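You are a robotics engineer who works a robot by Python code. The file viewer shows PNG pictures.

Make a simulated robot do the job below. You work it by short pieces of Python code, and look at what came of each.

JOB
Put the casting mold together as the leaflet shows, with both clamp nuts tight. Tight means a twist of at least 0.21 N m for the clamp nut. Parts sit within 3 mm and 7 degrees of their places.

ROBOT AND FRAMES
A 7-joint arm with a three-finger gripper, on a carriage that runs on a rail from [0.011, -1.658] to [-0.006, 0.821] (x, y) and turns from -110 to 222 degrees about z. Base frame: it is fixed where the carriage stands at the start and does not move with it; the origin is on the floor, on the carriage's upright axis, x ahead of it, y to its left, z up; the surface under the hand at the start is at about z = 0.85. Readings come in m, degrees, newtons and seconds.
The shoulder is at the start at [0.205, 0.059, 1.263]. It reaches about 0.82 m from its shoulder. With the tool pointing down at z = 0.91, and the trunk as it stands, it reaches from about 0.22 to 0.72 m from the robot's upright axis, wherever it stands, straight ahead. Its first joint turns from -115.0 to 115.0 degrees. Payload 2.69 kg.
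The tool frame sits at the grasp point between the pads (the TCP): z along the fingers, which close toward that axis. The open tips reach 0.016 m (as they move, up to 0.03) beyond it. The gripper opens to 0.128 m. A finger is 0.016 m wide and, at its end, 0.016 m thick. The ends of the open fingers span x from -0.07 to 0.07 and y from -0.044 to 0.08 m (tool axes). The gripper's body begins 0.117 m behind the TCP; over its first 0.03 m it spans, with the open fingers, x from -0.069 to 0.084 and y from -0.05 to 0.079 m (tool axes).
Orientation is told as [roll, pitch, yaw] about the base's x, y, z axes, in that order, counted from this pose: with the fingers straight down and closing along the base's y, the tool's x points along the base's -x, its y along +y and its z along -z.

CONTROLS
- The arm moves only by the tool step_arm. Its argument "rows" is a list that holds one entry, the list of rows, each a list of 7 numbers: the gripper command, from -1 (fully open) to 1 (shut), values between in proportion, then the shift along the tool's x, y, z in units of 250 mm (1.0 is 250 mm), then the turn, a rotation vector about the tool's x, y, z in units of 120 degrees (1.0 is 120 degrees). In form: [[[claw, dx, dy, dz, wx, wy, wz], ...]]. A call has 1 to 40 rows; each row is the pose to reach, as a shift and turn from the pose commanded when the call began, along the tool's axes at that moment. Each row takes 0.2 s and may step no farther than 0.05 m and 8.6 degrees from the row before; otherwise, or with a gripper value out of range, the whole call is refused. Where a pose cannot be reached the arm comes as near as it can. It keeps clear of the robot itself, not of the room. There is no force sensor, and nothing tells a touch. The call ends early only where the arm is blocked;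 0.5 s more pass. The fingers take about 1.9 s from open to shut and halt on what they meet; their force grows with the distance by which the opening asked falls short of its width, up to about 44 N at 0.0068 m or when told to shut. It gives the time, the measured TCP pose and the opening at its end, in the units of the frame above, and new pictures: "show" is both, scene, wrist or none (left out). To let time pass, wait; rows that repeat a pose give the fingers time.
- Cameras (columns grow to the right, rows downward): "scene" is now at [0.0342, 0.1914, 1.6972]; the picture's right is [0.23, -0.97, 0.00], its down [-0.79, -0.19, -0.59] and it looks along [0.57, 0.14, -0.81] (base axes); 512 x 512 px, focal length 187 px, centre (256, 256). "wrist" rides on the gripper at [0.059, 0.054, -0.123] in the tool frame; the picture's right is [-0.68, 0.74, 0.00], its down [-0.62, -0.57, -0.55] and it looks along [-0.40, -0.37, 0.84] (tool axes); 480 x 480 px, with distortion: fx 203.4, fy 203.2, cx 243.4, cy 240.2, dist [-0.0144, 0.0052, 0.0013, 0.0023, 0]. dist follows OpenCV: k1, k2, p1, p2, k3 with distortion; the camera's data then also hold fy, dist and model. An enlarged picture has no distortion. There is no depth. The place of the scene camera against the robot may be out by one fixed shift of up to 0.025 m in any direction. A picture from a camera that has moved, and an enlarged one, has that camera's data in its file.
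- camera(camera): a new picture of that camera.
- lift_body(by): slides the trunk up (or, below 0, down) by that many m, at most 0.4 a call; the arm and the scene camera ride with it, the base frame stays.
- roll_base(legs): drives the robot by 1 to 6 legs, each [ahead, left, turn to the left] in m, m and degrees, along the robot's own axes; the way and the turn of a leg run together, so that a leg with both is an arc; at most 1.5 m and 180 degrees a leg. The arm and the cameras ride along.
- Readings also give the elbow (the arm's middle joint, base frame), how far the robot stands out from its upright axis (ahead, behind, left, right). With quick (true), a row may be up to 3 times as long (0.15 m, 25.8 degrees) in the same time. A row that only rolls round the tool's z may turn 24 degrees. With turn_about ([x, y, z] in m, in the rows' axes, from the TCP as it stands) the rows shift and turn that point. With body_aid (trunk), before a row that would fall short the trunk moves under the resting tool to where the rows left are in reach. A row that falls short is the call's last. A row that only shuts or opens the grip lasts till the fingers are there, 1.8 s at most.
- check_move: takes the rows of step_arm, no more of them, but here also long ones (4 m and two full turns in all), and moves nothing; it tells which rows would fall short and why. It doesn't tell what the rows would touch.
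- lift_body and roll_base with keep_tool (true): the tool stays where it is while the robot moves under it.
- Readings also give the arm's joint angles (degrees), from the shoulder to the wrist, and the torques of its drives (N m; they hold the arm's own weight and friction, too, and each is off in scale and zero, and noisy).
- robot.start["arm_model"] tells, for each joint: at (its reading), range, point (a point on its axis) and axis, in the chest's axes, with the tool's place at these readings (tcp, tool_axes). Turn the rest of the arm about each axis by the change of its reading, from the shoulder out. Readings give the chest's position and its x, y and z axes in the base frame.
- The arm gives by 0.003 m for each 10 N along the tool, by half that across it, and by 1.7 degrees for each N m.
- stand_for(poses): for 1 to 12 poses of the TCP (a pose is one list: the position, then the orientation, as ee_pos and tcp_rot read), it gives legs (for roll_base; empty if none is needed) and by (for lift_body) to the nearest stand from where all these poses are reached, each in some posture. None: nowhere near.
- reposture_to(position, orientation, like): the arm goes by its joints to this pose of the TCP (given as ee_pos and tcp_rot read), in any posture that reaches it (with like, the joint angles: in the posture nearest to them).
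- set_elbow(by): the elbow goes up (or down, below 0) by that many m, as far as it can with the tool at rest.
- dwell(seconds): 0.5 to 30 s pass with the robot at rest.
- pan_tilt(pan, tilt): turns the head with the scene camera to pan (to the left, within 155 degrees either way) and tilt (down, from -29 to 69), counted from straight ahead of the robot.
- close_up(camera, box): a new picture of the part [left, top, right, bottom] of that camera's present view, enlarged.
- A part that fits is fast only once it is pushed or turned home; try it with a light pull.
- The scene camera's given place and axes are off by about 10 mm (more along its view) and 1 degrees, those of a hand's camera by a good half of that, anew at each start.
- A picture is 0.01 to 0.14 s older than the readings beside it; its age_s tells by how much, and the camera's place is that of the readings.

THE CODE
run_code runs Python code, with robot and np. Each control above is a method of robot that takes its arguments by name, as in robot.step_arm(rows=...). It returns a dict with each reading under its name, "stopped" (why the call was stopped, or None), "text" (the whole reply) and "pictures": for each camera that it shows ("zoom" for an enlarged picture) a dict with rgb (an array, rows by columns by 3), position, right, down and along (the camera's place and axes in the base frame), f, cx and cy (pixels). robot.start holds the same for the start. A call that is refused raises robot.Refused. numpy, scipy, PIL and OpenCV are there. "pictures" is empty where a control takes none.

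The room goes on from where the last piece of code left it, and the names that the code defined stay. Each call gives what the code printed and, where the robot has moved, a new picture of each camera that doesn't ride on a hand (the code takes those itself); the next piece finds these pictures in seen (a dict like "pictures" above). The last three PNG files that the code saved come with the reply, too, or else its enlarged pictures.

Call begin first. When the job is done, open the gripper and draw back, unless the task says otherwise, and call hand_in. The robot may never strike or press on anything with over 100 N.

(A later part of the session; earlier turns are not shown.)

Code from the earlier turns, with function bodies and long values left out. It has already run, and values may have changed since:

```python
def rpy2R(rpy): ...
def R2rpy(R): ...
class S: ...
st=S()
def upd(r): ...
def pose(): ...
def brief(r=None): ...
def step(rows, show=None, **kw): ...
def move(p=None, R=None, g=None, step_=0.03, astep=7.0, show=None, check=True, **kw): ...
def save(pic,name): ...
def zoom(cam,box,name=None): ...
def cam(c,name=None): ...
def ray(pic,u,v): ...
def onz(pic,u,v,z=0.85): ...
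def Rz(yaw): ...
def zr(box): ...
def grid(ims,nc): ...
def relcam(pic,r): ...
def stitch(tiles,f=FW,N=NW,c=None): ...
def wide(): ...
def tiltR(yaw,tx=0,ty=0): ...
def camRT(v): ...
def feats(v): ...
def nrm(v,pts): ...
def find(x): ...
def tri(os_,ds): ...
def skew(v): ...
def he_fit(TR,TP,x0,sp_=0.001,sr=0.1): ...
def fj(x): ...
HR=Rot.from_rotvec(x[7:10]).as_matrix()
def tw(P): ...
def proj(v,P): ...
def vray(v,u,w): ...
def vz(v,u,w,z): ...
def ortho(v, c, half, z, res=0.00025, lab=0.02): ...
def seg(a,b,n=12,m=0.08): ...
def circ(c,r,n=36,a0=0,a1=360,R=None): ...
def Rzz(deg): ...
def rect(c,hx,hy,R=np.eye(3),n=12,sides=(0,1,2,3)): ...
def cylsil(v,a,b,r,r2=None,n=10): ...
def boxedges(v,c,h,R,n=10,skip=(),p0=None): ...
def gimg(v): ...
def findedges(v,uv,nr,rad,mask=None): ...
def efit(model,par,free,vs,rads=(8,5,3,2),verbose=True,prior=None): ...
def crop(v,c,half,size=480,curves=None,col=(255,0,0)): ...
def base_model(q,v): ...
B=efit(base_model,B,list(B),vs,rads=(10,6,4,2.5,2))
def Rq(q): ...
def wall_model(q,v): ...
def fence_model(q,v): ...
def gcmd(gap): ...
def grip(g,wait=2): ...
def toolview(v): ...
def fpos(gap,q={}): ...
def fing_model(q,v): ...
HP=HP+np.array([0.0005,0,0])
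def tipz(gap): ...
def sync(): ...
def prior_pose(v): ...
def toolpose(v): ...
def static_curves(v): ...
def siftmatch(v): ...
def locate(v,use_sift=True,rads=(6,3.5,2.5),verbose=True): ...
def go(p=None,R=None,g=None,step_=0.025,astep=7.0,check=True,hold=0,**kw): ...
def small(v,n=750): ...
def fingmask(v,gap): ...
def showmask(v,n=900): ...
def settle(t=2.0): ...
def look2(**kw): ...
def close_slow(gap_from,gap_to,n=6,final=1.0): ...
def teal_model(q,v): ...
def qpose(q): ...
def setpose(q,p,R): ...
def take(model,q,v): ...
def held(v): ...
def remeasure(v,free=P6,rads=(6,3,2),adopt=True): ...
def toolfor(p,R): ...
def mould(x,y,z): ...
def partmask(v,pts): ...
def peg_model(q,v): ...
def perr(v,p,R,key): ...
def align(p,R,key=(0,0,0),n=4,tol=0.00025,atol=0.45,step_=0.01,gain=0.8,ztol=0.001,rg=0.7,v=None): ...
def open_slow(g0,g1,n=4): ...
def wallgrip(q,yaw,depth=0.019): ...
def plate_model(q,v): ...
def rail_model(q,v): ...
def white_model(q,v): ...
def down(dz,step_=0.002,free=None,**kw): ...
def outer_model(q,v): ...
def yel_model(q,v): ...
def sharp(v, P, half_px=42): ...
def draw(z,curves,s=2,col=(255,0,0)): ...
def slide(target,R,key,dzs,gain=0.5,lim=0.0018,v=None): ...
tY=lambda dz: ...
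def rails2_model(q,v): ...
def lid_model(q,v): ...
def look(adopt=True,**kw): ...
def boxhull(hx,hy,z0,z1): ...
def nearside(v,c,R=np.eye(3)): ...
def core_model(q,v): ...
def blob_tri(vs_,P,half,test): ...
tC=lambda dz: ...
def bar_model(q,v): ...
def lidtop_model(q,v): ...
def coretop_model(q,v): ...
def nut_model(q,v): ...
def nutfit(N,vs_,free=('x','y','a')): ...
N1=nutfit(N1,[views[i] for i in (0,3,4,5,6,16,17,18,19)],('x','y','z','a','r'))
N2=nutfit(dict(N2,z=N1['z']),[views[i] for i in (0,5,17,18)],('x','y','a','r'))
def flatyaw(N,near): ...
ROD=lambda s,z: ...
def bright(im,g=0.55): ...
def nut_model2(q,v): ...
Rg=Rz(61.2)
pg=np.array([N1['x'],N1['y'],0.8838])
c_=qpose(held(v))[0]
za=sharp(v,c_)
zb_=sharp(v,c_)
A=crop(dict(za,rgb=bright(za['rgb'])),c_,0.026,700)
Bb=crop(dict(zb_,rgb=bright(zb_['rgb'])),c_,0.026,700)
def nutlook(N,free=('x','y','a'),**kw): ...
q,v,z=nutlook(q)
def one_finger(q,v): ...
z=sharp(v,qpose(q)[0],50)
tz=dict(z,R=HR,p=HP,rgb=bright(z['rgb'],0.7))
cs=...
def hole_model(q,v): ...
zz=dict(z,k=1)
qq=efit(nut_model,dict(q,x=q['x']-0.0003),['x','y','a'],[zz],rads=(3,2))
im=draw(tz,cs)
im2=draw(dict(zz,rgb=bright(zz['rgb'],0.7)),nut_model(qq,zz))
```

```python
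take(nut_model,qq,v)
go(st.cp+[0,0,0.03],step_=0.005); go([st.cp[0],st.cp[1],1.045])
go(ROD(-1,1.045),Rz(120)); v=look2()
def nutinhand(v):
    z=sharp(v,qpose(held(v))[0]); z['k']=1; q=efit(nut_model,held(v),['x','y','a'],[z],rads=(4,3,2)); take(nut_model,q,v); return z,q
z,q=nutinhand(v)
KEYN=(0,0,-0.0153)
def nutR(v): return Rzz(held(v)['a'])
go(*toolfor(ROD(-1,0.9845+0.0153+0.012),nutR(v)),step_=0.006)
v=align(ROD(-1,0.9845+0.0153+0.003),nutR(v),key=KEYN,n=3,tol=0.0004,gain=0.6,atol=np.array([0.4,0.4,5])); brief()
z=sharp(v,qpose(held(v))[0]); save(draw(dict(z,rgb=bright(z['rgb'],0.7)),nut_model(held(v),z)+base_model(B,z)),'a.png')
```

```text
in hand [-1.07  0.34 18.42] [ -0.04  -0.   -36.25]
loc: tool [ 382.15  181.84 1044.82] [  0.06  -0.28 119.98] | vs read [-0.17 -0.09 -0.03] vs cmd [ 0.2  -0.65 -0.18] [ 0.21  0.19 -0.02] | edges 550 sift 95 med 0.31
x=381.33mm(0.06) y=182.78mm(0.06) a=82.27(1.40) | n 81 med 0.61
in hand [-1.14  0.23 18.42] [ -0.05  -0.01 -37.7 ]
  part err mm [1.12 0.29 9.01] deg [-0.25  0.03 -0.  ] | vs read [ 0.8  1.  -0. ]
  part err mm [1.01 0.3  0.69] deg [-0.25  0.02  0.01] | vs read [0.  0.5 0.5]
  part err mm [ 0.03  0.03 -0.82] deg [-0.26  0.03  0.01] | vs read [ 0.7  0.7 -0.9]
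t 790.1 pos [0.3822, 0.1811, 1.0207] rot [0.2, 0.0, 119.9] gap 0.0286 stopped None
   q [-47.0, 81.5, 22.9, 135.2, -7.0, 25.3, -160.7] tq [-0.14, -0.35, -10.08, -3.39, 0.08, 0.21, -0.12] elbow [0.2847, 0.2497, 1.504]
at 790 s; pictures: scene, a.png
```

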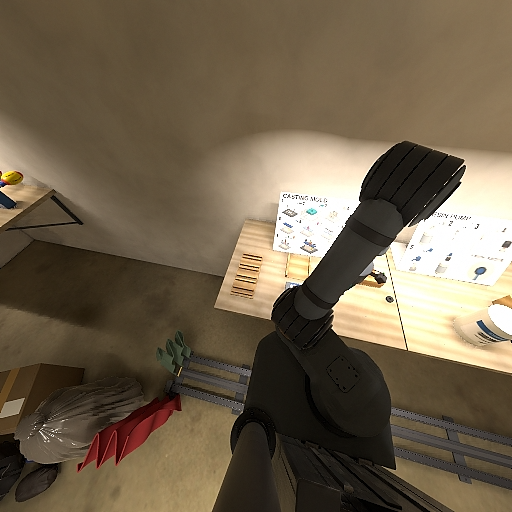

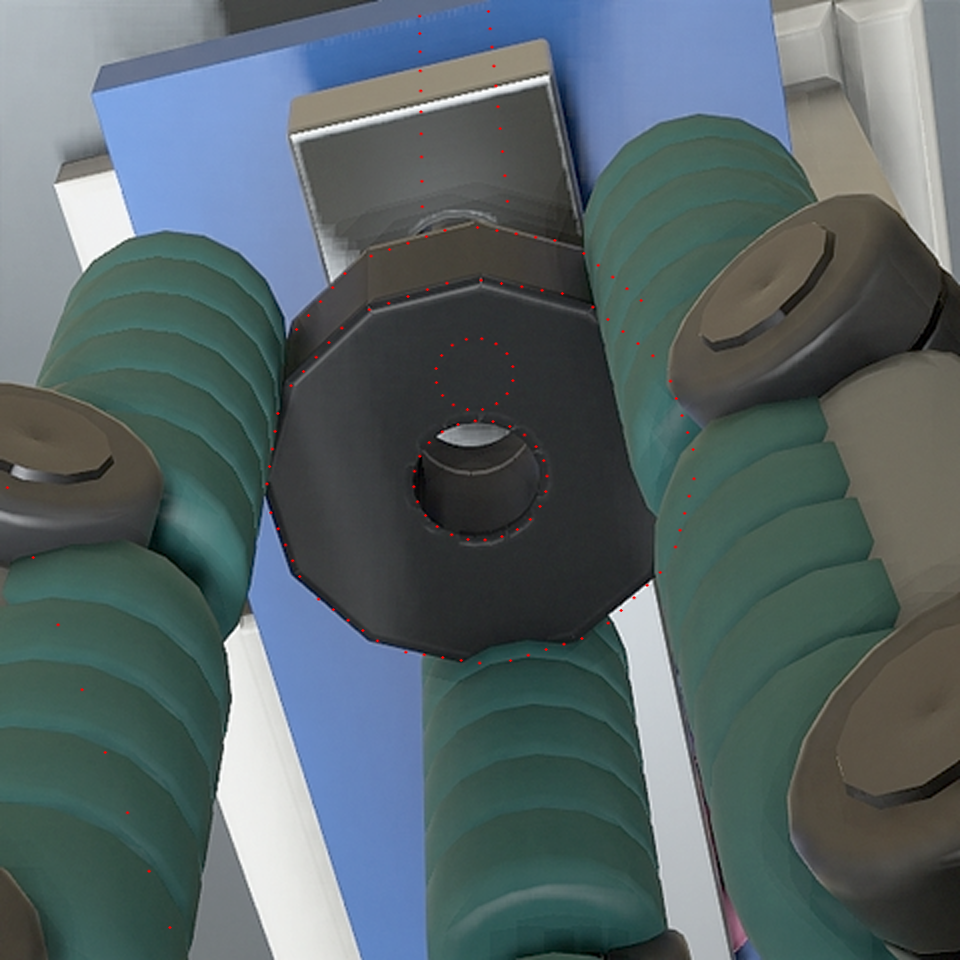

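```python
st.hp=np.array([-0.95,0.25,18.42])*1e-3
def bore_err(v,s):
    pp,RR=qpose(held(v)); return (pp+RR@np.array(KEYN))-ROD(s,0.9845)
for i in range(14):
    v=down(0.0015); print('     bore vs rod top',(bore_err(v,-1)*1e3).round(2))
    if (v['tp']-st.cp)[2]>0.0018: break
z=sharp(v,qpose(held(v))[0]); save(draw(dict(z,rgb=bright(z['rgb'],0.7)),nut_model(held(v),z)+base_model(B,z)),'a.png')
```

```text
down: tool vs cmd [0.02 0.   0.42] part(mould frame) [   0.13  -72.04 1000.89] tq [-0.38, 0.12, -10.03, -2.87, 0.13, 0.17, -0.1] gap 0.0286
     bore vs rod top [ 0.12 -0.14  1.09]
  down: tool vs cmd [ 0.04 -0.01 -0.08] part(mould frame) [  0.15 -72.06 998.89] tq [-0.06, -0.12, -10.02, -3.25, 0.11, 0.15, -0.12] gap 0.0286
     bore vs rod top [ 0.14 -0.15 -0.91]
  down: tool vs cmd [0.1  0.02 0.27] part(mould frame) [  0.21 -72.02 997.75] tq [-0.09, -0.09, -10.1, -2.98, 0.12, 0.11, -0.1] gap 0.0286
     bore vs rod top [ 0.2  -0.11 -2.05]
  down: tool vs cmd [0.05 0.01 0.15] part(mould frame) [  0.16 -72.04 996.13] tq [-0.21, -0.18, -10.04, -3.1, 0.11, 0.12, -0.07] gap 0.0286
     bore vs rod top [ 0.16 -0.13 -3.67]
  down: tool vs cmd [-0.04 -0.35 -0.03] part(mould frame) [  0.06 -72.35 994.45] tq [0.98, 0.28, -10.55, -3.83, -0.06, -0.36, -0.14] gap 0.0286
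     bore vs rod top [ 0.05 -0.41 -5.35]
  down: tool vs cmd [ 0.05 -0.16 -0.07] part(mould frame) [  0.16 -72.2  992.9 ] tq [-0.16, -0.17, -9.98, -2.87, 0.07, 0.1, -0.09] gap 0.0286
     bore vs rod top [ 0.16 -0.29 -6.9 ]
  down: tool vs cmd [ 0.02 -0.2   0.55] part(mould frame) [  0.12 -72.24 992.03] tq [-0.12, 0.06, -10.24, -3.12, 0.08, 0.15, -0.17] gap 0.0286
     bore vs rod top [ 0.11 -0.33 -7.77]
  down: tool vs cmd [-0.02  0.26  0.4 ] part(mould frame) [  0.09 -71.78 990.38] tq [-0.13, -0.55, -10.32, -2.97, 0.09, 0.17, -0.12] gap 0.0286
     bore vs rod top [ 0.08  0.12 -9.42]
  down: tool vs cmd [0.03 0.23 0.35] part(mould frame) [  0.14 -71.81 988.83] tq [-0.13, -0.37, -10.14, -3.06, 0.08, 0.17, -0.09] gap 0.0286
     bore vs rod top [  0.12   0.1  -10.97]
  down: tool vs cmd [ 0.07  0.26 -0.22] part(mould frame) [  0.17 -71.78 986.76] tq [-0.43, -0.57, -10.68, -2.68, 0.12, 0.16, -0.08] gap 0.0286
     bore vs rod top [  0.16   0.12 -13.04]
  down: tool vs cmd [0.04 0.26 0.26] part(mould frame) [  0.15 -71.78 985.74] tq [0.23, -0.05, -10.33, -2.93, 0.11, 0.11, -0.11] gap 0.0286
     bore vs rod top [  0.14   0.12 -14.06]
  down: tool vs cmd [ 0.03  0.25 -0.22] part(mould frame) [  0.14 -71.79 983.76] tq [-0.05, -0.1, -10.49, -2.9, 0.1, 0.18, -0.08] gap 0.0286
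     bore vs rod top [  0.13   0.11 -16.04]
  down: tool vs cmd [0.06 0.19 0.48] part(mould frame) [  0.18 -71.84 982.96] tq [-0.34, -0.51, -9.56, -2.64, 0.1, 0.19, -0.1] gap 0.0286
     bore vs rod top [  0.17   0.07 -16.84]
  down: tool vs cmd [0.02 0.15 2.03] part(mould frame) [  0.13 -71.88 983.01] tq [-0.35, -0.08, -8.68, -2.08, 0.06, 0.11, -0.1] gap 0.0286
     bore vs rod top [  0.12   0.03 -16.79]
at 825 s; pictures: scene, a.png
```

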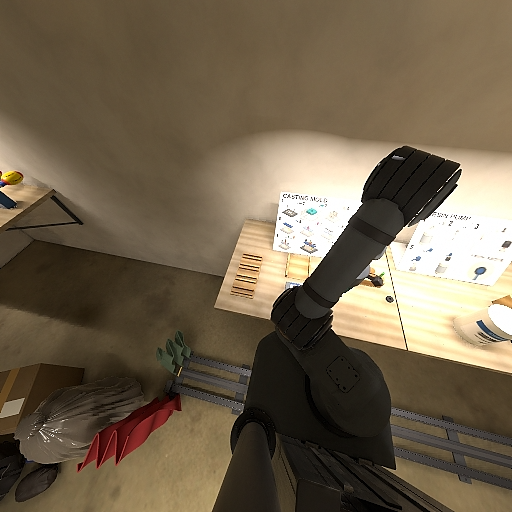

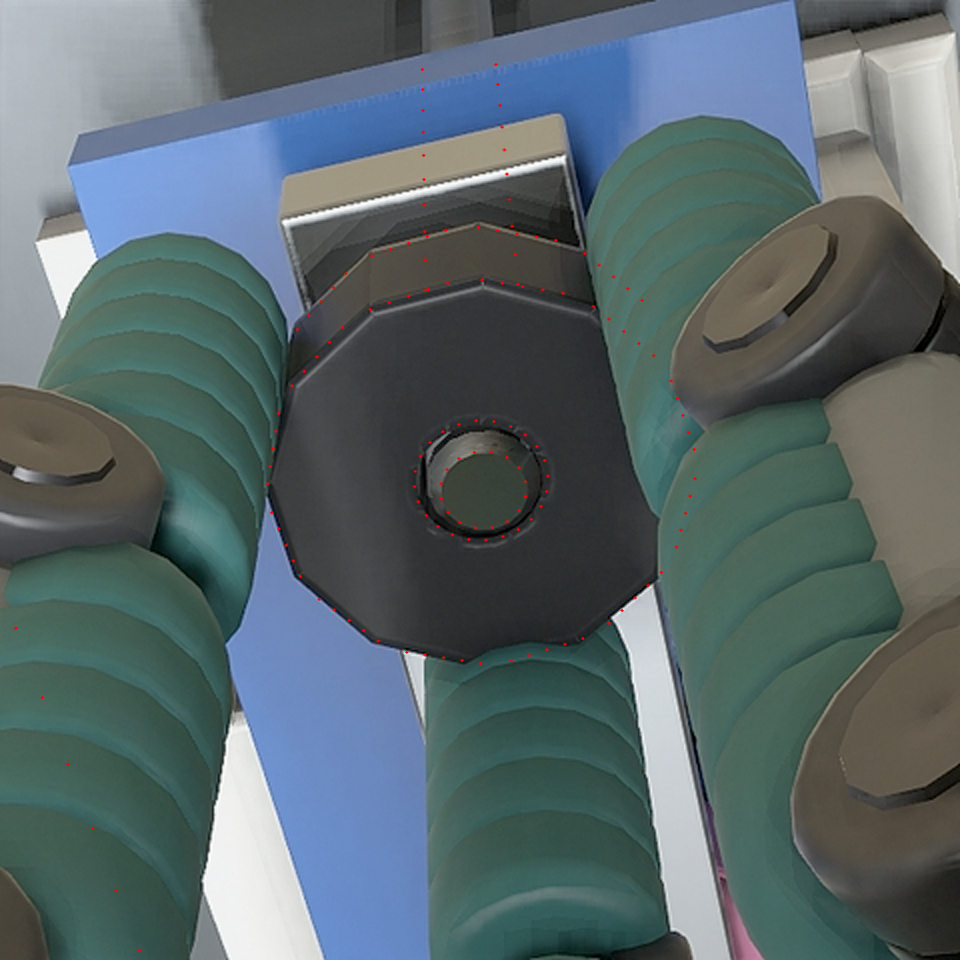

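```python
def tq7(n=4):
    a=[st.r['joint torques'][6]]
    for _ in range(n-1): a.append(settle(0.5)['joint torques'][6])
    return np.mean(a),a
def twist(deg,dz=0.0,astep=5.0,lat=(0,0)):
    c=np.array([st.hp[0],st.hp[1],0]); Rn=st.cR@Rzz(deg)
    return go(st.cp+st.cR@c-Rn@c+[lat[0],lat[1],-dz],Rn,astep=astep)
def report(s,tag=''):
    v=look(verbose=False,adopt=False); pp,RR=qpose(held(v)); e_=pp-ROD(s,0)
    print(tag,'yaw %.1f cmd %.1f'%(R2rpy(v['tR'])[2],R2rpy(st.cR)[2]),'q7',st.r['joint angles'][6],'nut',(e_*1e3).round(2),'tool-cmd',((v['tp']-st.cp)*1e3).round(2),'tq',st.r['joint torques'],'gap',st.r['finger_gap']); return v
go(st.cp+[0,0,0.0008]); settle(1); print(tq7(6))
for i in range(4):
    twist(20,0.00007); m,a=tq7(3); print(a); v=report(-1)
    if abs(m+0.11)>0.15: break
z=sharp(v,qpose(held(v))[0]); save(draw(dict(z,rgb=bright(z['rgb'],0.7)),nut_model(held(v),z),s=1),'a.png')
```

```text
(np.float64(-0.09833333333333334), [-0.11, -0.11, -0.06, -0.07, -0.13, -0.11])
[-0.01, -0.11, -0.01]
 yaw 100.1 cmd 100.0 q7 -139.8 nut [ -0.15   0.3  983.01] tool-cmd [-0.24  0.35  1.3 ] tq [0.35, -0.3, -9.35, -2.53, -0.01, 0.23, -0.01] gap 0.0286
[-0.04, -0.03, -0.04]
 yaw 79.9 cmd 80.0 q7 -120.1 nut [ -0.19   0.14 983.13] tool-cmd [-0.31  0.16  1.49] tq [-0.32, 0.12, -9.73, -2.37, 0.05, 0.06, -0.04] gap 0.0286
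[-0.02, -0.11, -0.11]
 yaw 60.0 cmd 60.0 q7 -100.2 nut [ -0.07   0.13 982.98] tool-cmd [-0.16  0.16  1.41] tq [0.02, 0.27, -9.92, -2.54, 0.06, 0.03, -0.11] gap 0.0286
[-0.08, -0.09, -0.07]
 yaw 40.0 cmd 40.0 q7 -80.1 nut [ -0.07   0.14 982.94] tool-cmd [-0.12  0.16  1.44] tq [-0.53, -0.56, -10.02, -3.11, 0.29, -0.05, -0.07] gap 0.0286
at 838 s; pictures: scene, a.png
```

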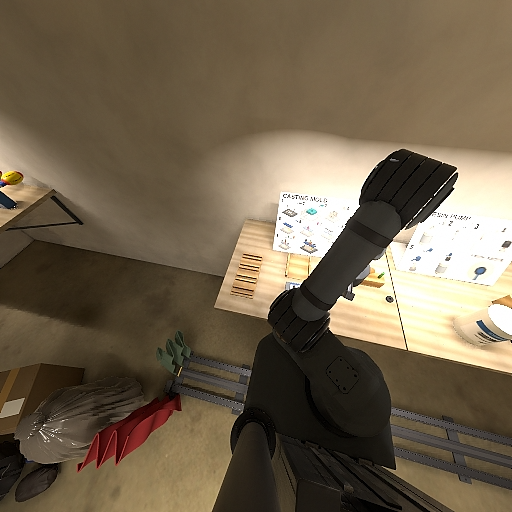

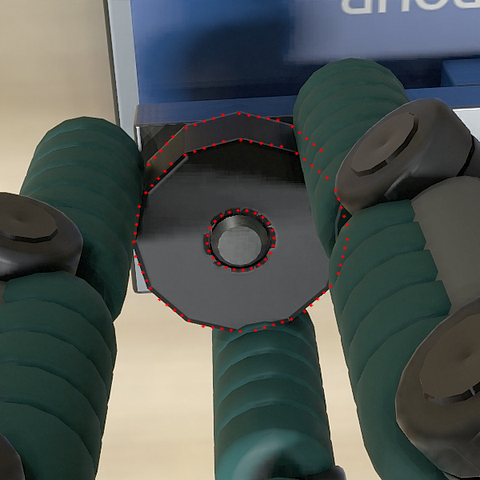

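```python
for i in range(8):
    ex=(v['tp']-st.cp)[2]
    twist(30,float(np.clip(0.0014-ex,0,0.0006))); m,a=tq7(3); print(a); v=report(-1)
    if abs(m+0.08)>0.15: break
z=sharp(v,qpose(held(v))[0]); save(draw(dict(z,rgb=bright(z['rgb'],0.7)),nut_model(held(v),z),s=1),'a.png')
```

```text
[-0.06, -0.05, -0.1]
 yaw 9.7 cmd 10.0 q7 -49.8 nut [ -0.01  -0.01 982.99] tool-cmd [-0.09  0.04  1.49] tq [0.11, 0.01, -9.63, -2.47, 0.15, 0.18, -0.1] gap 0.0286
[-0.04, -0.08, -0.07]
 yaw -20.0 cmd -20.0 q7 -20.5 nut [ -0.02   0.16 983.14] tool-cmd [-0.11  0.2   1.64] tq [-0.08, -0.22, -9.74, -2.85, -0.01, 0.21, -0.07] gap 0.0286
[-0.08, -0.1, -0.1]
 yaw -50.1 cmd -50.0 q7 9.7 nut [  0.01  -0.07 982.92] tool-cmd [-0.05 -0.07  1.42] tq [-0.29, -0.85, -10.19, -3.22, 0.21, -0.04, -0.1] gap 0.0286
[-0.1, -0.04, -0.03]
 yaw -80.2 cmd -80.0 q7 39.5 nut [ -0.1   -0.06 982.53] tool-cmd [-0.27 -0.03  1.03] tq [-0.58, -1.0, -10.16, -3.37, 0.22, 0.07, -0.03] gap 0.0286
[-0.15, -0.01, -0.09]
 yaw -110.1 cmd -110.0 q7 69.3 nut [ -0.11  -0.24 982.65] tool-cmd [-0.27 -0.2   1.52] tq [0.03, -1.18, -10.15, -2.32, 0.2, 0.56, -0.09] gap 0.0286
[-0.04, -0.06, -0.1]
 yaw -140.1 cmd -140.0 q7 99.3 nut [ -0.28  -0.16 982.36] tool-cmd [-0.42 -0.14  1.23] tq [-0.83, -0.65, -10.76, -3.3, 0.51, -0.06, -0.1] gap 0.0286
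[-0.01, 0.01, -0.07]
 yaw -170.1 cmd -170.0 q7 129.2 nut [ -0.36   0.14 982.36] tool-cmd [-0.5   0.21  1.4 ] tq [-0.36, -0.6, -10.77, -3.45, 0.32, -0.01, -0.07] gap 0.0286
[-0.09, -0.09, -0.15]
 yaw 160.0 cmd 160.0 q7 159.1 nut [ -0.12   0.14 981.74] tool-cmd [-0.21  0.16  0.77] tq [-0.5, -0.8, -10.69, -3.58, 0.34, -0.06, -0.15] gap 0.0286
at 858 s; pictures: scene, a.png
```

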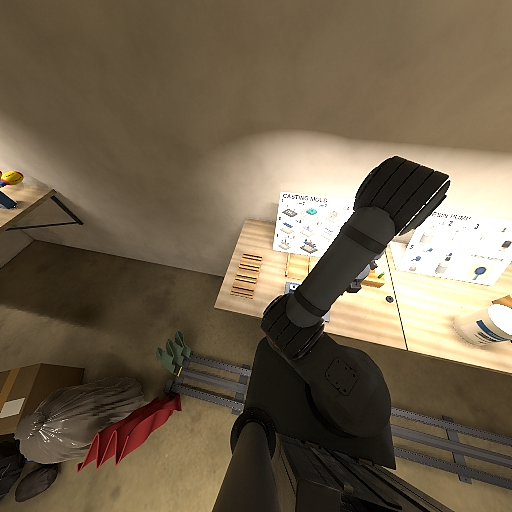

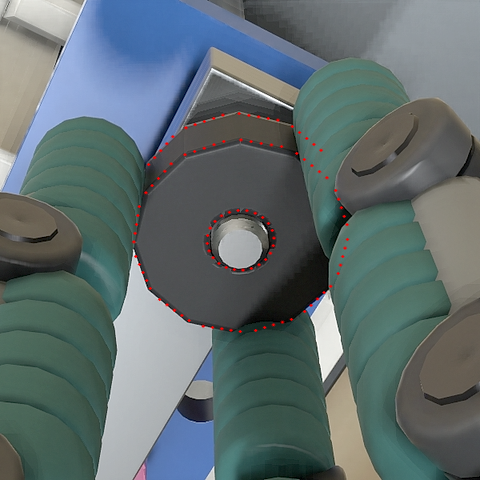

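```python
def rewind(deg,s,gap=0.0255):
    v=st.v; ex=(v['tp']-st.cp)[2]; go(st.cp+[0,0,ex]); open_slow(0.0255,0.040,3)
    n=int(np.ceil(deg/100))
    for _ in range(n): twist(-deg/n,astep=8.4)
    v=look2(verbose=False,adopt=False)
    N=dict(st.hq,ax=0,ay=0); N['x'],N['y'],_=ROD(s,0); N['z']=st.nz; N['a']=held(v)['a']
    z=sharp(v,qpose(N)[0]); z['k']=1; N=efit(nut_model,N,['x','y','a'],[z],rads=(5,3,2))
    print('  free nut vs rod',((qpose(N)[0]-ROD(s,0))*1e3).round(2),'in tool',(v['tR'].T@(qpose(N)[0]-v['tp'])*1e3).round(2))
    close_slow(0.040,gap,6,final=None); settle(1); return report(s,'regrip')
st.nz=held(v)['z']
v=rewind(300,-1); print(tq7(4))
z=sharp(v,qpose(held(v))[0]); save(draw(dict(z,rgb=bright(z['rgb'],0.7)),nut_model(held(v),z),s=1),'a.png')
```

```text
gap 0.04
x=381.84mm(0.03) y=182.61mm(0.04) a=57.58(0.75) | n 98 med 0.39
  free nut vs rod [ -0.11   0.12 981.74] in tool [-0.51  0.79 17.95]
gap 0.0283 -> 0.0283
regrip yaw 99.8 cmd 100.0 q7 -132.6 nut [ -1.09   0.98 981.14] tool-cmd [-1.28  1.05 -0.6 ] tq [-0.61, -0.87, -9.73, -2.58, 0.36, -0.37, -0.12] gap 0.0283
(np.float64(-0.0625), [-0.12, -0.03, -0.07, -0.03])
at 875 s; pictures: scene, a.png
```

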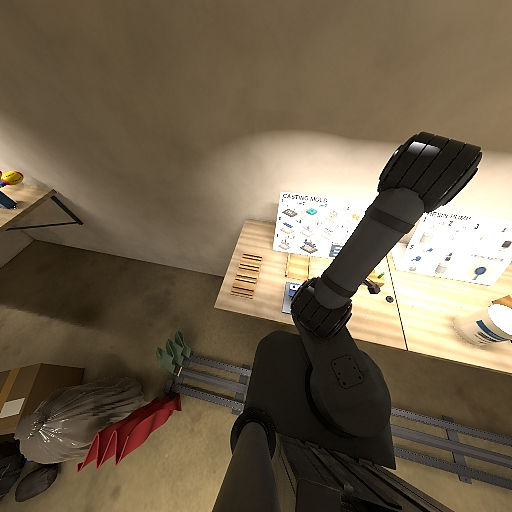

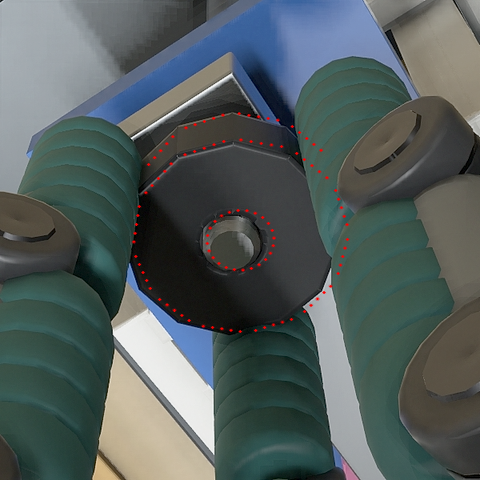

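```python
def recentre(s,v):
    c=ROD(s,st.nz); st.hp=v['tR'].T@(c-v['tp']); print('  nut in tool',(st.hp*1e3).round(2))
    go(v['tp']-[0,0,0.0003]); settle(1); return report(s,'centred')
v=recentre(-1,v)
def screw(s,v,deg,n,base=-0.075,lim=0.12,pitch=0.0025,zstop=None):
    for i in range(n):
        ex=(v['tp']-st.cp)[2]
        twist(deg,float(np.clip(pitch*deg/360+0.5*(0.0004-ex),0,0.0006)),astep=4); m,a=tq7(3); v=report(s,'T=%.2f'%(m-base))
        if abs(m-base)>lim or st.r['joint angles'][6]>168-deg: break
        if zstop and held(v)['z']<zstop: break
    return v
v=screw(-1,v,15,20,zstop=0.9801)
```

```text
nut in tool [ 0.2  -0.66 17.83]
centred yaw 99.7 cmd 100.0 q7 -133.7 nut [ -0.06  -0.01 981.84] tool-cmd [-0.09  0.01  0.4 ] tq [-1.3, -0.83, -8.3, -1.48, 0.19, 0.54, -0.03] gap 0.0283
T=0.01 yaw 84.9 cmd 85.0 q7 -121.3 nut [ -0.14  -0.2  982.2 ] tool-cmd [-0.1  -0.17  0.86] tq [-0.79, -0.4, -8.78, -2.45, 0.15, 0.14, -0.09] gap 0.0283
T=0.01 yaw 69.9 cmd 70.0 q7 -108.1 nut [ -0.36  -0.21 981.96] tool-cmd [-0.35 -0.21  0.63] tq [-0.34, -0.94, -9.17, -2.91, 0.28, 0.08, -0.08] gap 0.0283
T=-0.01 yaw 55.1 cmd 55.0 q7 -93.4 nut [ -0.3   -0.16 981.78] tool-cmd [-0.24 -0.13  0.45] tq [-0.57, -1.18, -10.09, -3.54, 0.2, 0.03, -0.08] gap 0.0283
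T=0.01 yaw 39.9 cmd 40.0 q7 -78.1 nut [ -0.36  -0.08 981.84] tool-cmd [-0.28 -0.02  0.59] tq [-0.63, -0.73, -10.44, -3.74, 0.37, -0.26, -0.13] gap 0.0283
T=0.04 yaw 25.2 cmd 25.0 q7 -63.5 nut [ -0.35  -0.08 981.9 ] tool-cmd [-0.28 -0.01  0.66] tq [-0.23, -1.05, -10.66, -4.3, 0.44, -0.21, -0.13] gap 0.0283
T=0.04 yaw 10.0 cmd 10.0 q7 -49.1 nut [ -0.35  -0.01 981.9 ] tool-cmd [-0.32  0.02  0.66] tq [-0.11, -1.13, -9.65, -3.62, 0.36, -0.19, -0.08] gap 0.0283
T=0.01 yaw -5.2 cmd -5.0 q7 -33.6 nut [ -0.27  -0.02 981.96] tool-cmd [-0.17  0.01  0.72] tq [-0.51, -0.53, -10.75, -4.01, 0.27, -0.15, -0.06] gap 0.0283
T=-0.01 yaw -19.9 cmd -20.0 q7 -19.3 nut [ -0.38   0.2  981.93] tool-cmd [-0.31  0.22  0.69] tq [-0.63, -0.82, -11.08, -4.32, 0.33, -0.26, -0.11] gap 0.0283
T=-0.02 yaw -34.9 cmd -35.0 q7 -4.6 nut [ -0.24   0.26 981.72] tool-cmd [-0.17  0.29  0.48] tq [-0.3, -0.04, -10.24, -3.07, 0.17, 0.18, -0.13] gap 0.0283
T=0.01 yaw -50.2 cmd -50.0 q7 10.6 nut [ -0.23   0.45 981.92] tool-cmd [-0.16  0.5   0.75] tq [0.1, -0.45, -10.11, -2.88, 0.15, 0.18, -0.12] gap 0.0283
T=-0.03 yaw -65.1 cmd -65.0 q7 24.6 nut [  0.01   0.11 981.94] tool-cmd [-0.01  0.11  0.77] tq [-0.44, -0.23, -10.78, -3.24, 0.09, 0.2, -0.07] gap 0.0283
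T=-0.04 yaw -80.0 cmd -80.0 q7 39.4 nut [ -0.18   0.44 981.62] tool-cmd [-0.27  0.47  0.45] tq [-0.25, -0.37, -10.6, -2.92, 0.2, 0.15, -0.17] gap 0.0283
T=0.01 yaw -94.8 cmd -95.0 q7 54.5 nut [  0.06   0.2  981.74] tool-cmd [0.01 0.28 0.65] tq [-0.77, -0.91, -10.83, -3.74, 0.37, -0.06, -0.02] gap 0.0283
T=0.02 yaw -110.1 cmd -110.0 q7 69.5 nut [  0.16   0.01 981.73] tool-cmd [0.18 0.01 0.63] tq [-0.51, -0.92, -10.92, -4.37, 0.14, -0.11, -0.06] gap 0.0282
T=0.03 yaw -124.8 cmd -125.0 q7 84.2 nut [  0.05   0.12 981.49] tool-cmd [0.07 0.14 0.39] tq [-0.75, -1.25, -10.99, -4.46, 0.28, -0.28, 0.03] gap 0.0282
T=0.00 yaw -140.0 cmd -140.0 q7 99.3 nut [  0.09   0.06 981.52] tool-cmd [0.11 0.08 0.53] tq [-0.08, -0.22, -11.18, -3.12, 0.03, 0.09, -0.12] gap 0.0282
T=-0.04 yaw -155.1 cmd -155.0 q7 114.5 nut [  0.11   0.05 981.33] tool-cmd [0.14 0.11 0.38] tq [-0.82, -0.94, -10.39, -2.13, 0.31, 0.61, -0.12] gap 0.0282
T=-0.04 yaw -170.1 cmd -170.0 q7 128.6 nut [ -0.03   0.12 981.34] tool-cmd [-0.05  0.14  0.5 ] tq [-0.21, -0.36, -10.98, -3.33, 0.09, 0.17, -0.11] gap 0.0282
T=-0.01 yaw 175.0 cmd 175.0 q7 143.6 nut [  0.17   0.17 980.92] tool-cmd [0.21 0.18 0.14] tq [-0.23, -0.37, -10.92, -3.47, 0.1, 0.09, -0.14] gap 0.0282
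T=0.00 yaw 159.8 cmd 160.0 q7 159.1 nut [  0.09   0.04 980.76] tool-cmd [0.15 0.07 0.22] tq [-0.47, -0.53, -10.07, -2.42, 0.2, 0.25, -0.08] gap 0.0282
at 918 s; pictures: scene, 3571_zoom.png, 3572_zoom.png, 3573_zoom.png
```

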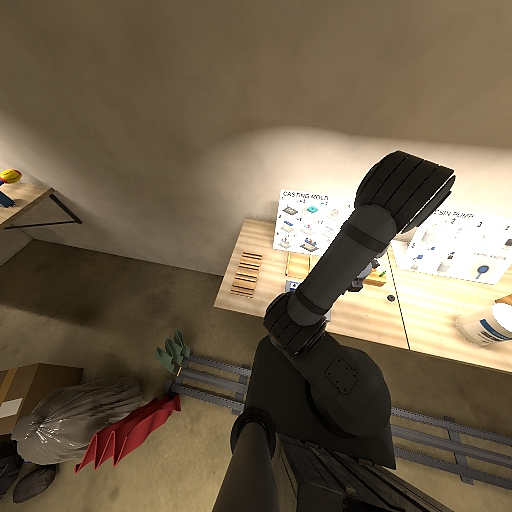

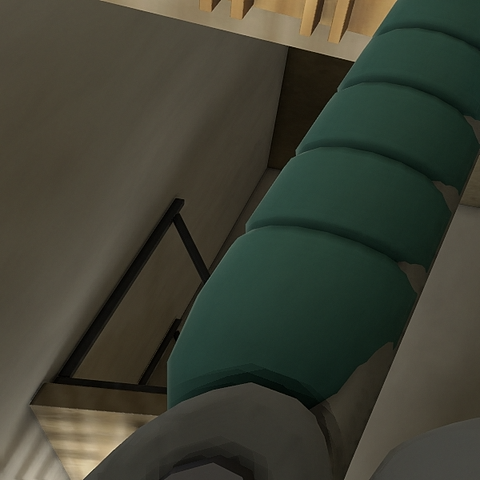

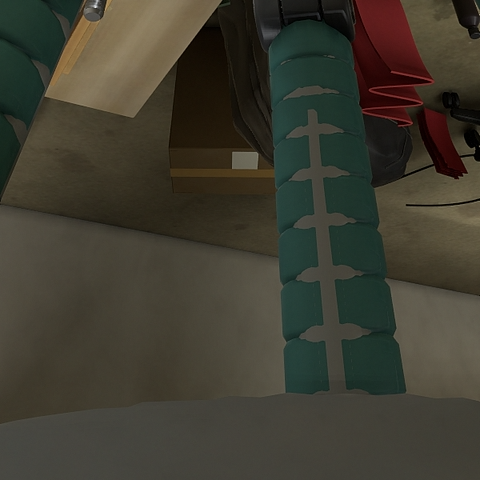

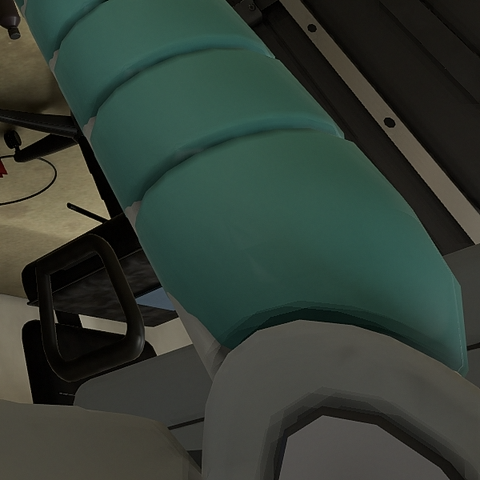

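```python
def report(s,tag=''):
    v=look(verbose=False,adopt=False,use_sift=False); pp,RR=qpose(held(v)); e_=pp-ROD(s,0)
    print(tag,'yaw %.1f cmd %.1f'%(R2rpy(v['tR'])[2],R2rpy(st.cR)[2]),'q7',st.r['joint angles'][6],'nut',(e_*1e3).round(2),'tool-cmd',((v['tp']-st.cp)*1e3).round(1),'gap',st.r['finger_gap']); return v
st.nz=held(v)['z']+0.0002
st.hp[:2]=0
v=rewind(300,-1); v=recentre(-1,v)
v=screw(-1,v,10,30,pitch=0.00125,lim=0.09)
print(tq7(8))
z=sharp(v,qpose(held(v))[0]); save(draw(dict(z,rgb=bright(z['rgb'],0.7)),[],s=1),'a.png')
```

```text
gap 0.0402
x=381.79mm(0.04) y=182.57mm(0.04) a=56.45(0.84) | n 98 med 0.44
  free nut vs rod [ -0.16   0.08 980.96] in tool [ 0.62 -0.45 18.41]
gap 0.0282 -> 0.0282
regrip yaw 100.1 cmd 100.0 q7 -140.6 nut [  0.28   0.57 981.59] tool-cmd [0.7 1.1 0.8] gap 0.0282
  nut in tool [ 0.51  0.38 18.45]
centred yaw 100.1 cmd 100.0 q7 -140.1 nut [  0.     0.04 980.93] tool-cmd [0.  0.1 0.3] gap 0.0282
T=-0.00 yaw 90.2 cmd 90.0 q7 -130.1 nut [ -0.04  -0.06 981.05] tool-cmd [ 0.  -0.1  0.5] gap 0.0282
T=0.03 yaw 80.0 cmd 80.0 q7 -120.0 nut [ -0.14  -0.06 981.04] tool-cmd [-0.1 -0.1  0.5] gap 0.0282
T=-0.02 yaw 70.2 cmd 70.0 q7 -110.3 nut [ -0.13  -0.02 980.83] tool-cmd [-0.1 -0.   0.3] gap 0.0282
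T=-0.05 yaw 59.8 cmd 60.0 q7 -99.7 nut [ -0.19  -0.01 981.07] tool-cmd [-0.2  0.   0.6] gap 0.0282
T=-0.04 yaw 49.9 cmd 50.0 q7 -89.7 nut [ -0.09   0.05 980.81] tool-cmd [-0.1  0.1  0.4] gap 0.0282
T=0.05 yaw 40.1 cmd 40.0 q7 -79.9 nut [ -0.12  -0.07 980.79] tool-cmd [-0.1  0.   0.4] gap 0.0282
T=0.01 yaw 30.2 cmd 30.0 q7 -69.6 nut [ -0.12  -0.12 980.9 ] tool-cmd [-0.1 -0.   0.5] gap 0.0282
T=0.01 yaw 20.1 cmd 20.0 q7 -60.2 nut [ -0.28  -0.25 980.95] tool-cmd [-0.3 -0.2  0.6] gap 0.0282
T=0.01 yaw 10.2 cmd 10.0 q7 -50.3 nut [ -0.27  -0.3  980.98] tool-cmd [-0.3 -0.3  0.6] gap 0.0282
T=0.02 yaw 0.3 cmd -0.0 q7 -40.5 nut [ -0.25  -0.3  981.01] tool-cmd [-0.2 -0.3  0.7] gap 0.0282
T=0.01 yaw -10.1 cmd -10.0 q7 -30.1 nut [ -0.36  -0.14 981.1 ] tool-cmd [-0.3 -0.1  0.7] gap 0.0282
T=0.01 yaw -19.9 cmd -20.0 q7 -20.3 nut [ -0.36  -0.06 981.02] tool-cmd [-0.3 -0.   0.7] gap 0.0282
T=0.03 yaw -30.2 cmd -30.0 q7 -10.3 nut [ -0.42   0.15 980.99] tool-cmd [-0.4  0.2  0.6] gap 0.0282
T=0.03 yaw -39.8 cmd -40.0 q7 -0.7 nut [ -0.43   0.09 980.65] tool-cmd [-0.4  0.2  0.3] gap 0.0282
T=0.02 yaw -50.1 cmd -50.0 q7 9.9 nut [ -0.38   0.28 981.12] tool-cmd [-0.4  0.4  0.9] gap 0.0282
T=0.01 yaw -59.9 cmd -60.0 q7 19.7 nut [ -0.32   0.23 981.21] tool-cmd [-0.3  0.3  0.9] gap 0.0282
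T=0.03 yaw -69.9 cmd -70.0 q7 29.2 nut [ -0.56   0.28 980.36] tool-cmd [-0.7  0.4  0.1] gap 0.0282
T=-0.06 yaw -79.9 cmd -80.0 q7 38.5 nut [ -0.42   0.24 980.58] tool-cmd [-0.5  0.2  0.5] gap 0.0282
T=-0.04 yaw -89.9 cmd -90.0 q7 48.9 nut [ -0.29   0.25 980.64] tool-cmd [-0.4  0.3  0.6] gap 0.0282
T=0.00 yaw -99.8 cmd -100.0 q7 59.1 nut [ -0.27   0.04 980.54] tool-cmd [-0.4  0.1  0.5] gap 0.0282
T=0.01 yaw -110.1 cmd -110.0 q7 69.3 nut [ -0.23   0.07 980.53] tool-cmd [-0.3  0.1  0.5] gap 0.0282
T=0.01 yaw -119.7 cmd -120.0 q7 78.7 nut [ -0.24   0.19 980.46] tool-cmd [-0.3  0.2  0.4] gap 0.0282
T=-0.04 yaw -130.2 cmd -130.0 q7 89.2 nut [ -0.17   0.12 980.46] tool-cmd [-0.3  0.2  0.4] gap 0.0282
T=-0.03 yaw -140.3 cmd -140.0 q7 99.4 nut [ -0.2    0.27 980.4 ] tool-cmd [-0.3  0.3  0.4] gap 0.0282
T=0.06 yaw -149.8 cmd -150.0 q7 108.9 nut [ -0.15   0.26 980.32] tool-cmd [-0.2  0.3  0.4] gap 0.0282
T=0.00 yaw -159.8 cmd -160.0 q7 119.0 nut [ -0.13   0.37 980.2 ] tool-cmd [-0.2  0.4  0.3] gap 0.0282
T=-0.06 yaw -169.8 cmd -170.0 q7 129.1 nut [ -0.1    0.55 980.42] tool-cmd [-0.1  0.6  0.6] gap 0.0282
T=0.01 yaw -179.9 cmd 180.0 q7 139.1 nut [ -0.06   0.53 980.05] tool-cmd [-0.1  0.6  0.2] gap 0.0282
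T=0.01 yaw 169.8 cmd 170.0 q7 149.7 nut [  0.11   0.47 979.78] tool-cmd [0.1 0.6 0.1] gap 0.0282
T=0.02 yaw 160.1 cmd 160.0 q7 159.6 nut [  0.3    0.27 979.79] tool-cmd [0.4 0.3 0.3] gap 0.0282
(np.float64(-0.07), [-0.01, -0.05, -0.06, -0.1, -0.11, -0.1, -0.04, -0.09])
at 996 s; pictures: scene, a.png
```

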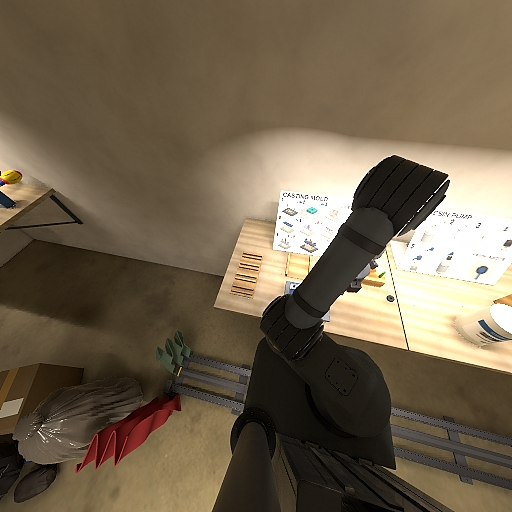

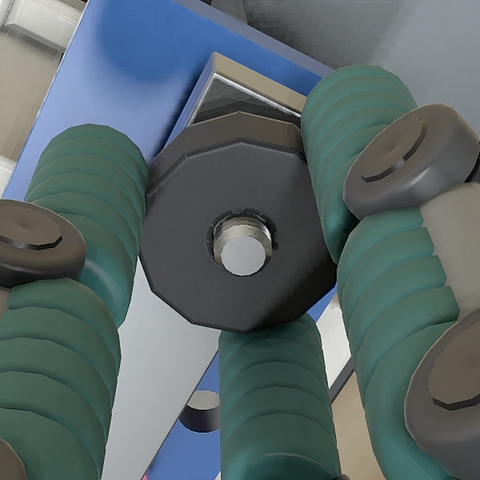

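```python
def screw(s,v,deg,n,base=-0.07,lim=0.09,pitch=0.00125,every=3):
    log=[]
    for i in range(n):
        ex=(v['tp']-st.cp)[2] if i%every==0 else 0.0004
        twist(deg,float(np.clip(pitch*deg/360+0.5*(0.0004-ex),0,0.0006)),astep=4); m,a=tq7(3)
        if abs(m-base)>lim: m,a=tq7(8)
        log.append(round(m-base,2))
        stop=abs(m-base)>lim or st.r['joint angles'][6]>168-deg or i==n-1
        if stop or i%every==every-1: v=report(s,'T=%s'%[float(x) for x in log]); log=[]
        if stop: break
    return v,m-base
st.nz=held(v)['z']+0.0002; st.hp[:2]=0
v=rewind(300,-1); v=recentre(-1,v)
v,Tq=screw(-1,v,10,30)
z=sharp(v,qpose(held(v))[0]); save(draw(dict(z,rgb=bright(z['rgb'],0.7)),[],s=1),'a.png')
```

```text
gap 0.0393
x=381.78mm(0.04) y=182.55mm(0.05) a=58.31(0.87) | n 98 med 0.46
  free nut vs rod [ -0.18   0.06 979.99] in tool [ 0.6   0.   18.59]
gap 0.0282 -> 0.0282
regrip yaw 100.1 cmd 100.0 q7 -134.6 nut [  0.3   -0.52 980.02] tool-cmd [ 0.6 -1.1  0.2] gap 0.0282
  nut in tool [-0.57  0.2  18.48]
centred yaw 100.0 cmd 100.0 q7 -136.6 nut [ -0.02  -0.1  980.06] tool-cmd [ 0.  -0.1  0.4] gap 0.0282
T=[-0.07, -0.08, -0.02] yaw 69.9 cmd 70.0 q7 -109.6 nut [ -0.17  -0.21 980.03] tool-cmd [-0.1 -0.2  0.5] gap 0.0282
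T=[0.0, 0.01, -0.06] yaw 39.8 cmd 40.0 q7 -80.1 nut [ -0.28  -0.16 979.99] tool-cmd [-0.2 -0.2  0.5] gap 0.0282
T=[-0.01, -0.0, -0.07] yaw 9.7 cmd 10.0 q7 -50.5 nut [ -0.42  -0.23 980.08] tool-cmd [-0.4 -0.3  0.7] gap 0.0282
T=[-0.08, -0.08, -0.03] yaw -19.8 cmd -20.0 q7 -20.4 nut [ -0.44   0.2  980.06] tool-cmd [-0.4  0.2  0.7] gap 0.0282
T=[-0.08, 0.04, -0.03] yaw -49.8 cmd -50.0 q7 9.7 nut [ -0.32   0.28 980.17] tool-cmd [-0.3  0.4  0.9] gap 0.0282
T=[0.01, -0.06, 0.03] yaw -80.1 cmd -80.0 q7 39.3 nut [ -0.27   0.44 979.79] tool-cmd [-0.3  0.5  0.6] gap 0.0282
T=[0.01, -0.08, 0.03] yaw -109.8 cmd -110.0 q7 69.6 nut [ -0.06   0.08 979.72] tool-cmd [-0.   0.1  0.6] gap 0.0282
T=[-0.04, -0.06, 0.01] yaw -139.8 cmd -140.0 q7 99.5 nut [ -0.05   0.23 979.56] tool-cmd [-0.   0.3  0.5] gap 0.0282
T=[-0.05, -0.05, -0.05] yaw -169.8 cmd -170.0 q7 129.2 nut [  0.01   0.33 979.6 ] tool-cmd [0.  0.4 0.6] gap 0.0282
T=[-0.01, -0.08, 0.02] yaw 159.9 cmd 160.0 q7 158.8 nut [  0.28   0.21 978.96] tool-cmd [0.3 0.2 0. ] gap 0.0282
at 1072 s; pictures: scene, a.png
```

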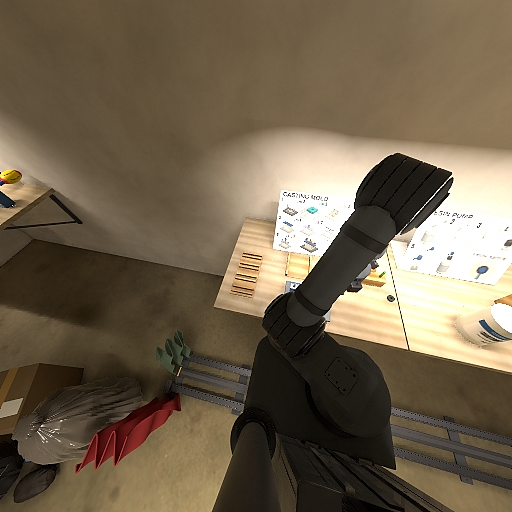

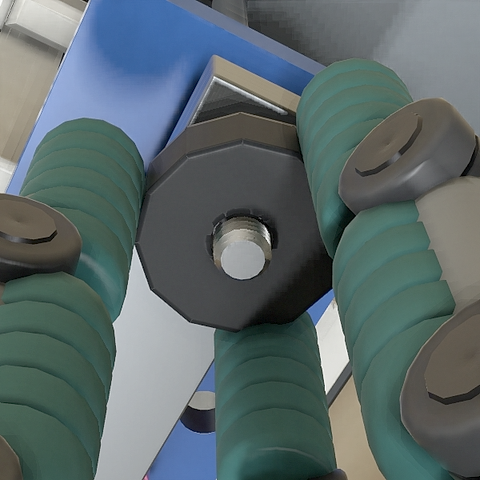

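```python
st.nz=held(v)['z']; NA=held(v)
def letgo():
    ex=(st.v['tp']-st.cp)[2]; go(st.cp+[0,0,ex]); open_slow(0.0255,0.042,3); st.hull=None
    go(st.cp+[0,0,0.015],step_=0.005); go([st.cp[0],st.cp[1],1.05],step_=0.015)
def turnto(yaw_cur,yaw_to,p=None):
    n=int(np.ceil(abs(yaw_to-yaw_cur)/120)); p0=st.cp.copy()
    for i in range(1,n+1): go(p0 if p is None else p0+(np.array(p)-p0)*i/n,Rz(yaw_cur+(yaw_to-yaw_cur)*i/n),astep=8.4)
letgo(); turnto(-200,20,[0.40,0.16,1.05]); grip(-1)
go([0.42,-0.02,1.05],Rz(110)); go([0.42,-0.04,0.97],Rz(110)); va=look2(); brief()
z=sharp(va,ROD(-1,0.97))
save(crop(dict(z,rgb=bright(z['rgb'],0.7)),ROD(-1,0.968),0.028,900,[circ(ROD(-1,zz_),0.008,24) for zz_ in (0.9642,)]),'a.png'); save(small(va,700),'b.png')
```

```text
gap 0.0418
loc: tool [420.49 -40.85 970.93] [  0.04   0.22 109.81] | vs read [-0.12  0.64  0.19] vs cmd [ 0.49 -0.85  0.93] [-0.22 -0.04 -0.19] | edges 714 sift 105 med 0.36
t 1091.4 pos [0.4204, -0.041, 0.9701] rot [0.0, 0.3, 109.9] gap 0.1278 stopped None
   q [-0.3, 51.6, 37.9, 118.2, -7.1, 27.4, -168.4] tq [-0.11, -0.26, -12.92, -3.03, 0.08, 0.12, -0.09] elbow [0.3404, 0.0564, 1.4475]
at 1091 s; pictures: scene, a.png, b.png
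```

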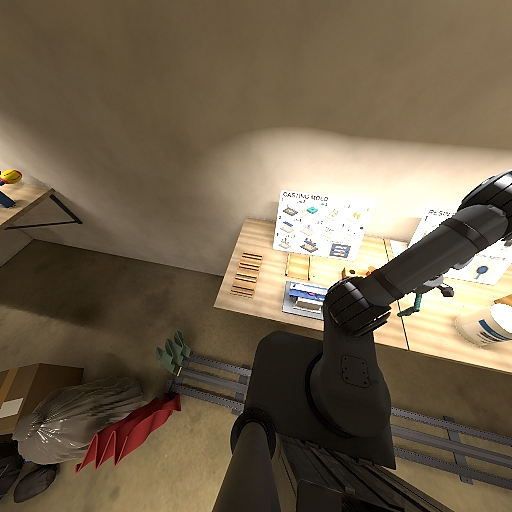

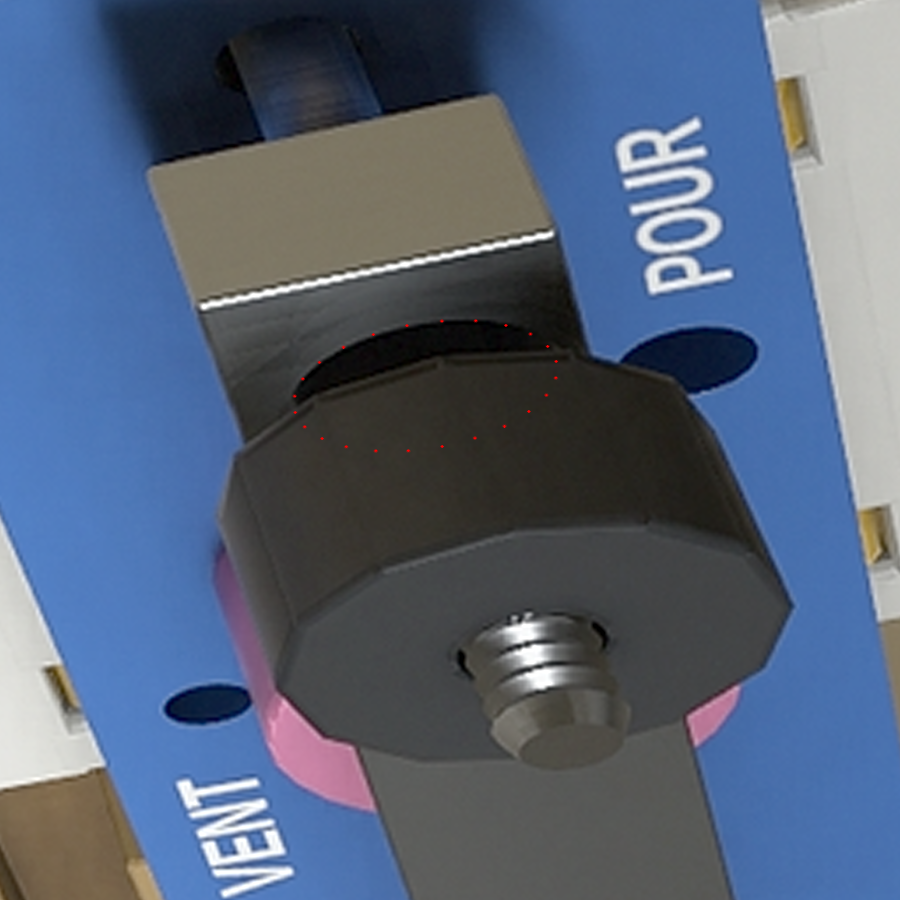

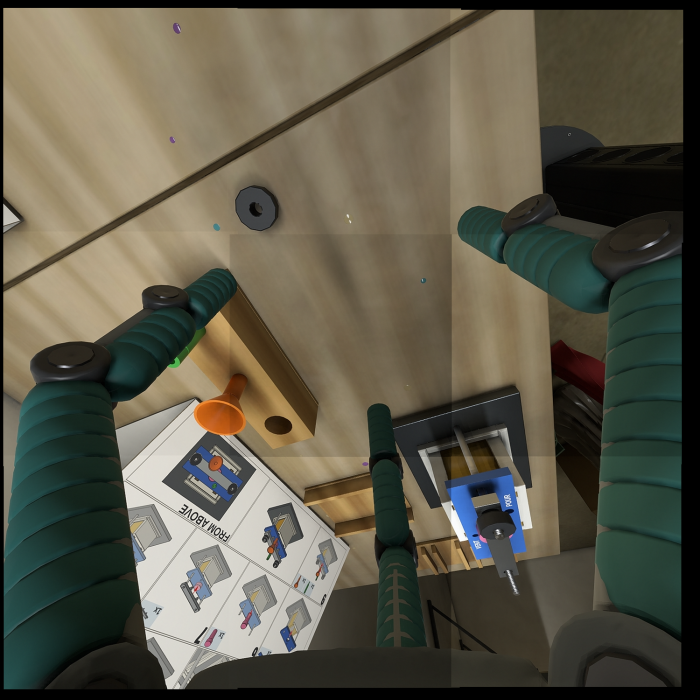

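```python
z['k']=1; zb=dict(z,rgb=bright(z['rgb'],0.7))
NA=dict(NA,ax=0,ay=0); NA['x'],NA['y'],_=ROD(-1,0)
NA=efit(nut_model,NA,['z','a'],[zb],rads=(5,3,2))
Rg=Rz(flatyaw(N2,60)); pg=np.array([N2['x'],N2['y'],0.8843]); print(R2rpy(Rg))
go([pg[0]-0.01,pg[1],0.99],Rg); grip(gcmd(0.042)); go(pg+[0,0,0.035],Rg); v=look2()
go(pg+[0,0,0.018],Rg,step_=0.01)
q,v,z=nutlook(dict(N2,ax=0,ay=0))
pg[:2]=q['x'],q['y']
go(pg+[0,0,0.004],st.cR,step_=0.005); v=look2()
go(pg,st.cR,step_=0.003); q,v,z=nutlook(q)
save(draw(z,nut_model(q,z),s=1),'a.png')
```

```text
z=979.38mm(0.04) a=118.48(2.00) | n 105 med 0.56
[ 0.      0.     57.1159]
loc: tool [ 470.51 -106.68  918.46] [ 0.19 -0.25 57.29] | vs read [-0.12  0.52  0.42] vs cmd [-0.3   2.52 -0.84] [0.32 0.02 0.18] | edges 0 sift 24 med 0.38
x=470.56mm(0.04) y=-109.23mm(0.04) a=11.71(0.82) | n 107 med 0.48
   nut in tool [-0.08  1.23 36.64] rel yaw -0.6 gap 0.0426
loc: tool [ 470.05 -108.98  888.87] [-0.04  0.05 57.32] | vs read [-0.13  0.35  0.26] vs cmd [-0.5   0.25  0.57] [-0.02 -0.02 -0.  ] | edges 0 sift 7 med 0.64
x=470.64mm(0.04) y=-108.97mm(0.03) a=12.11(0.77) | n 107 med 0.81
   nut in tool [-1.31 -0.28 18.78] rel yaw -0.2 gap 0.0429
at 1107 s; pictures: scene, a.png
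```

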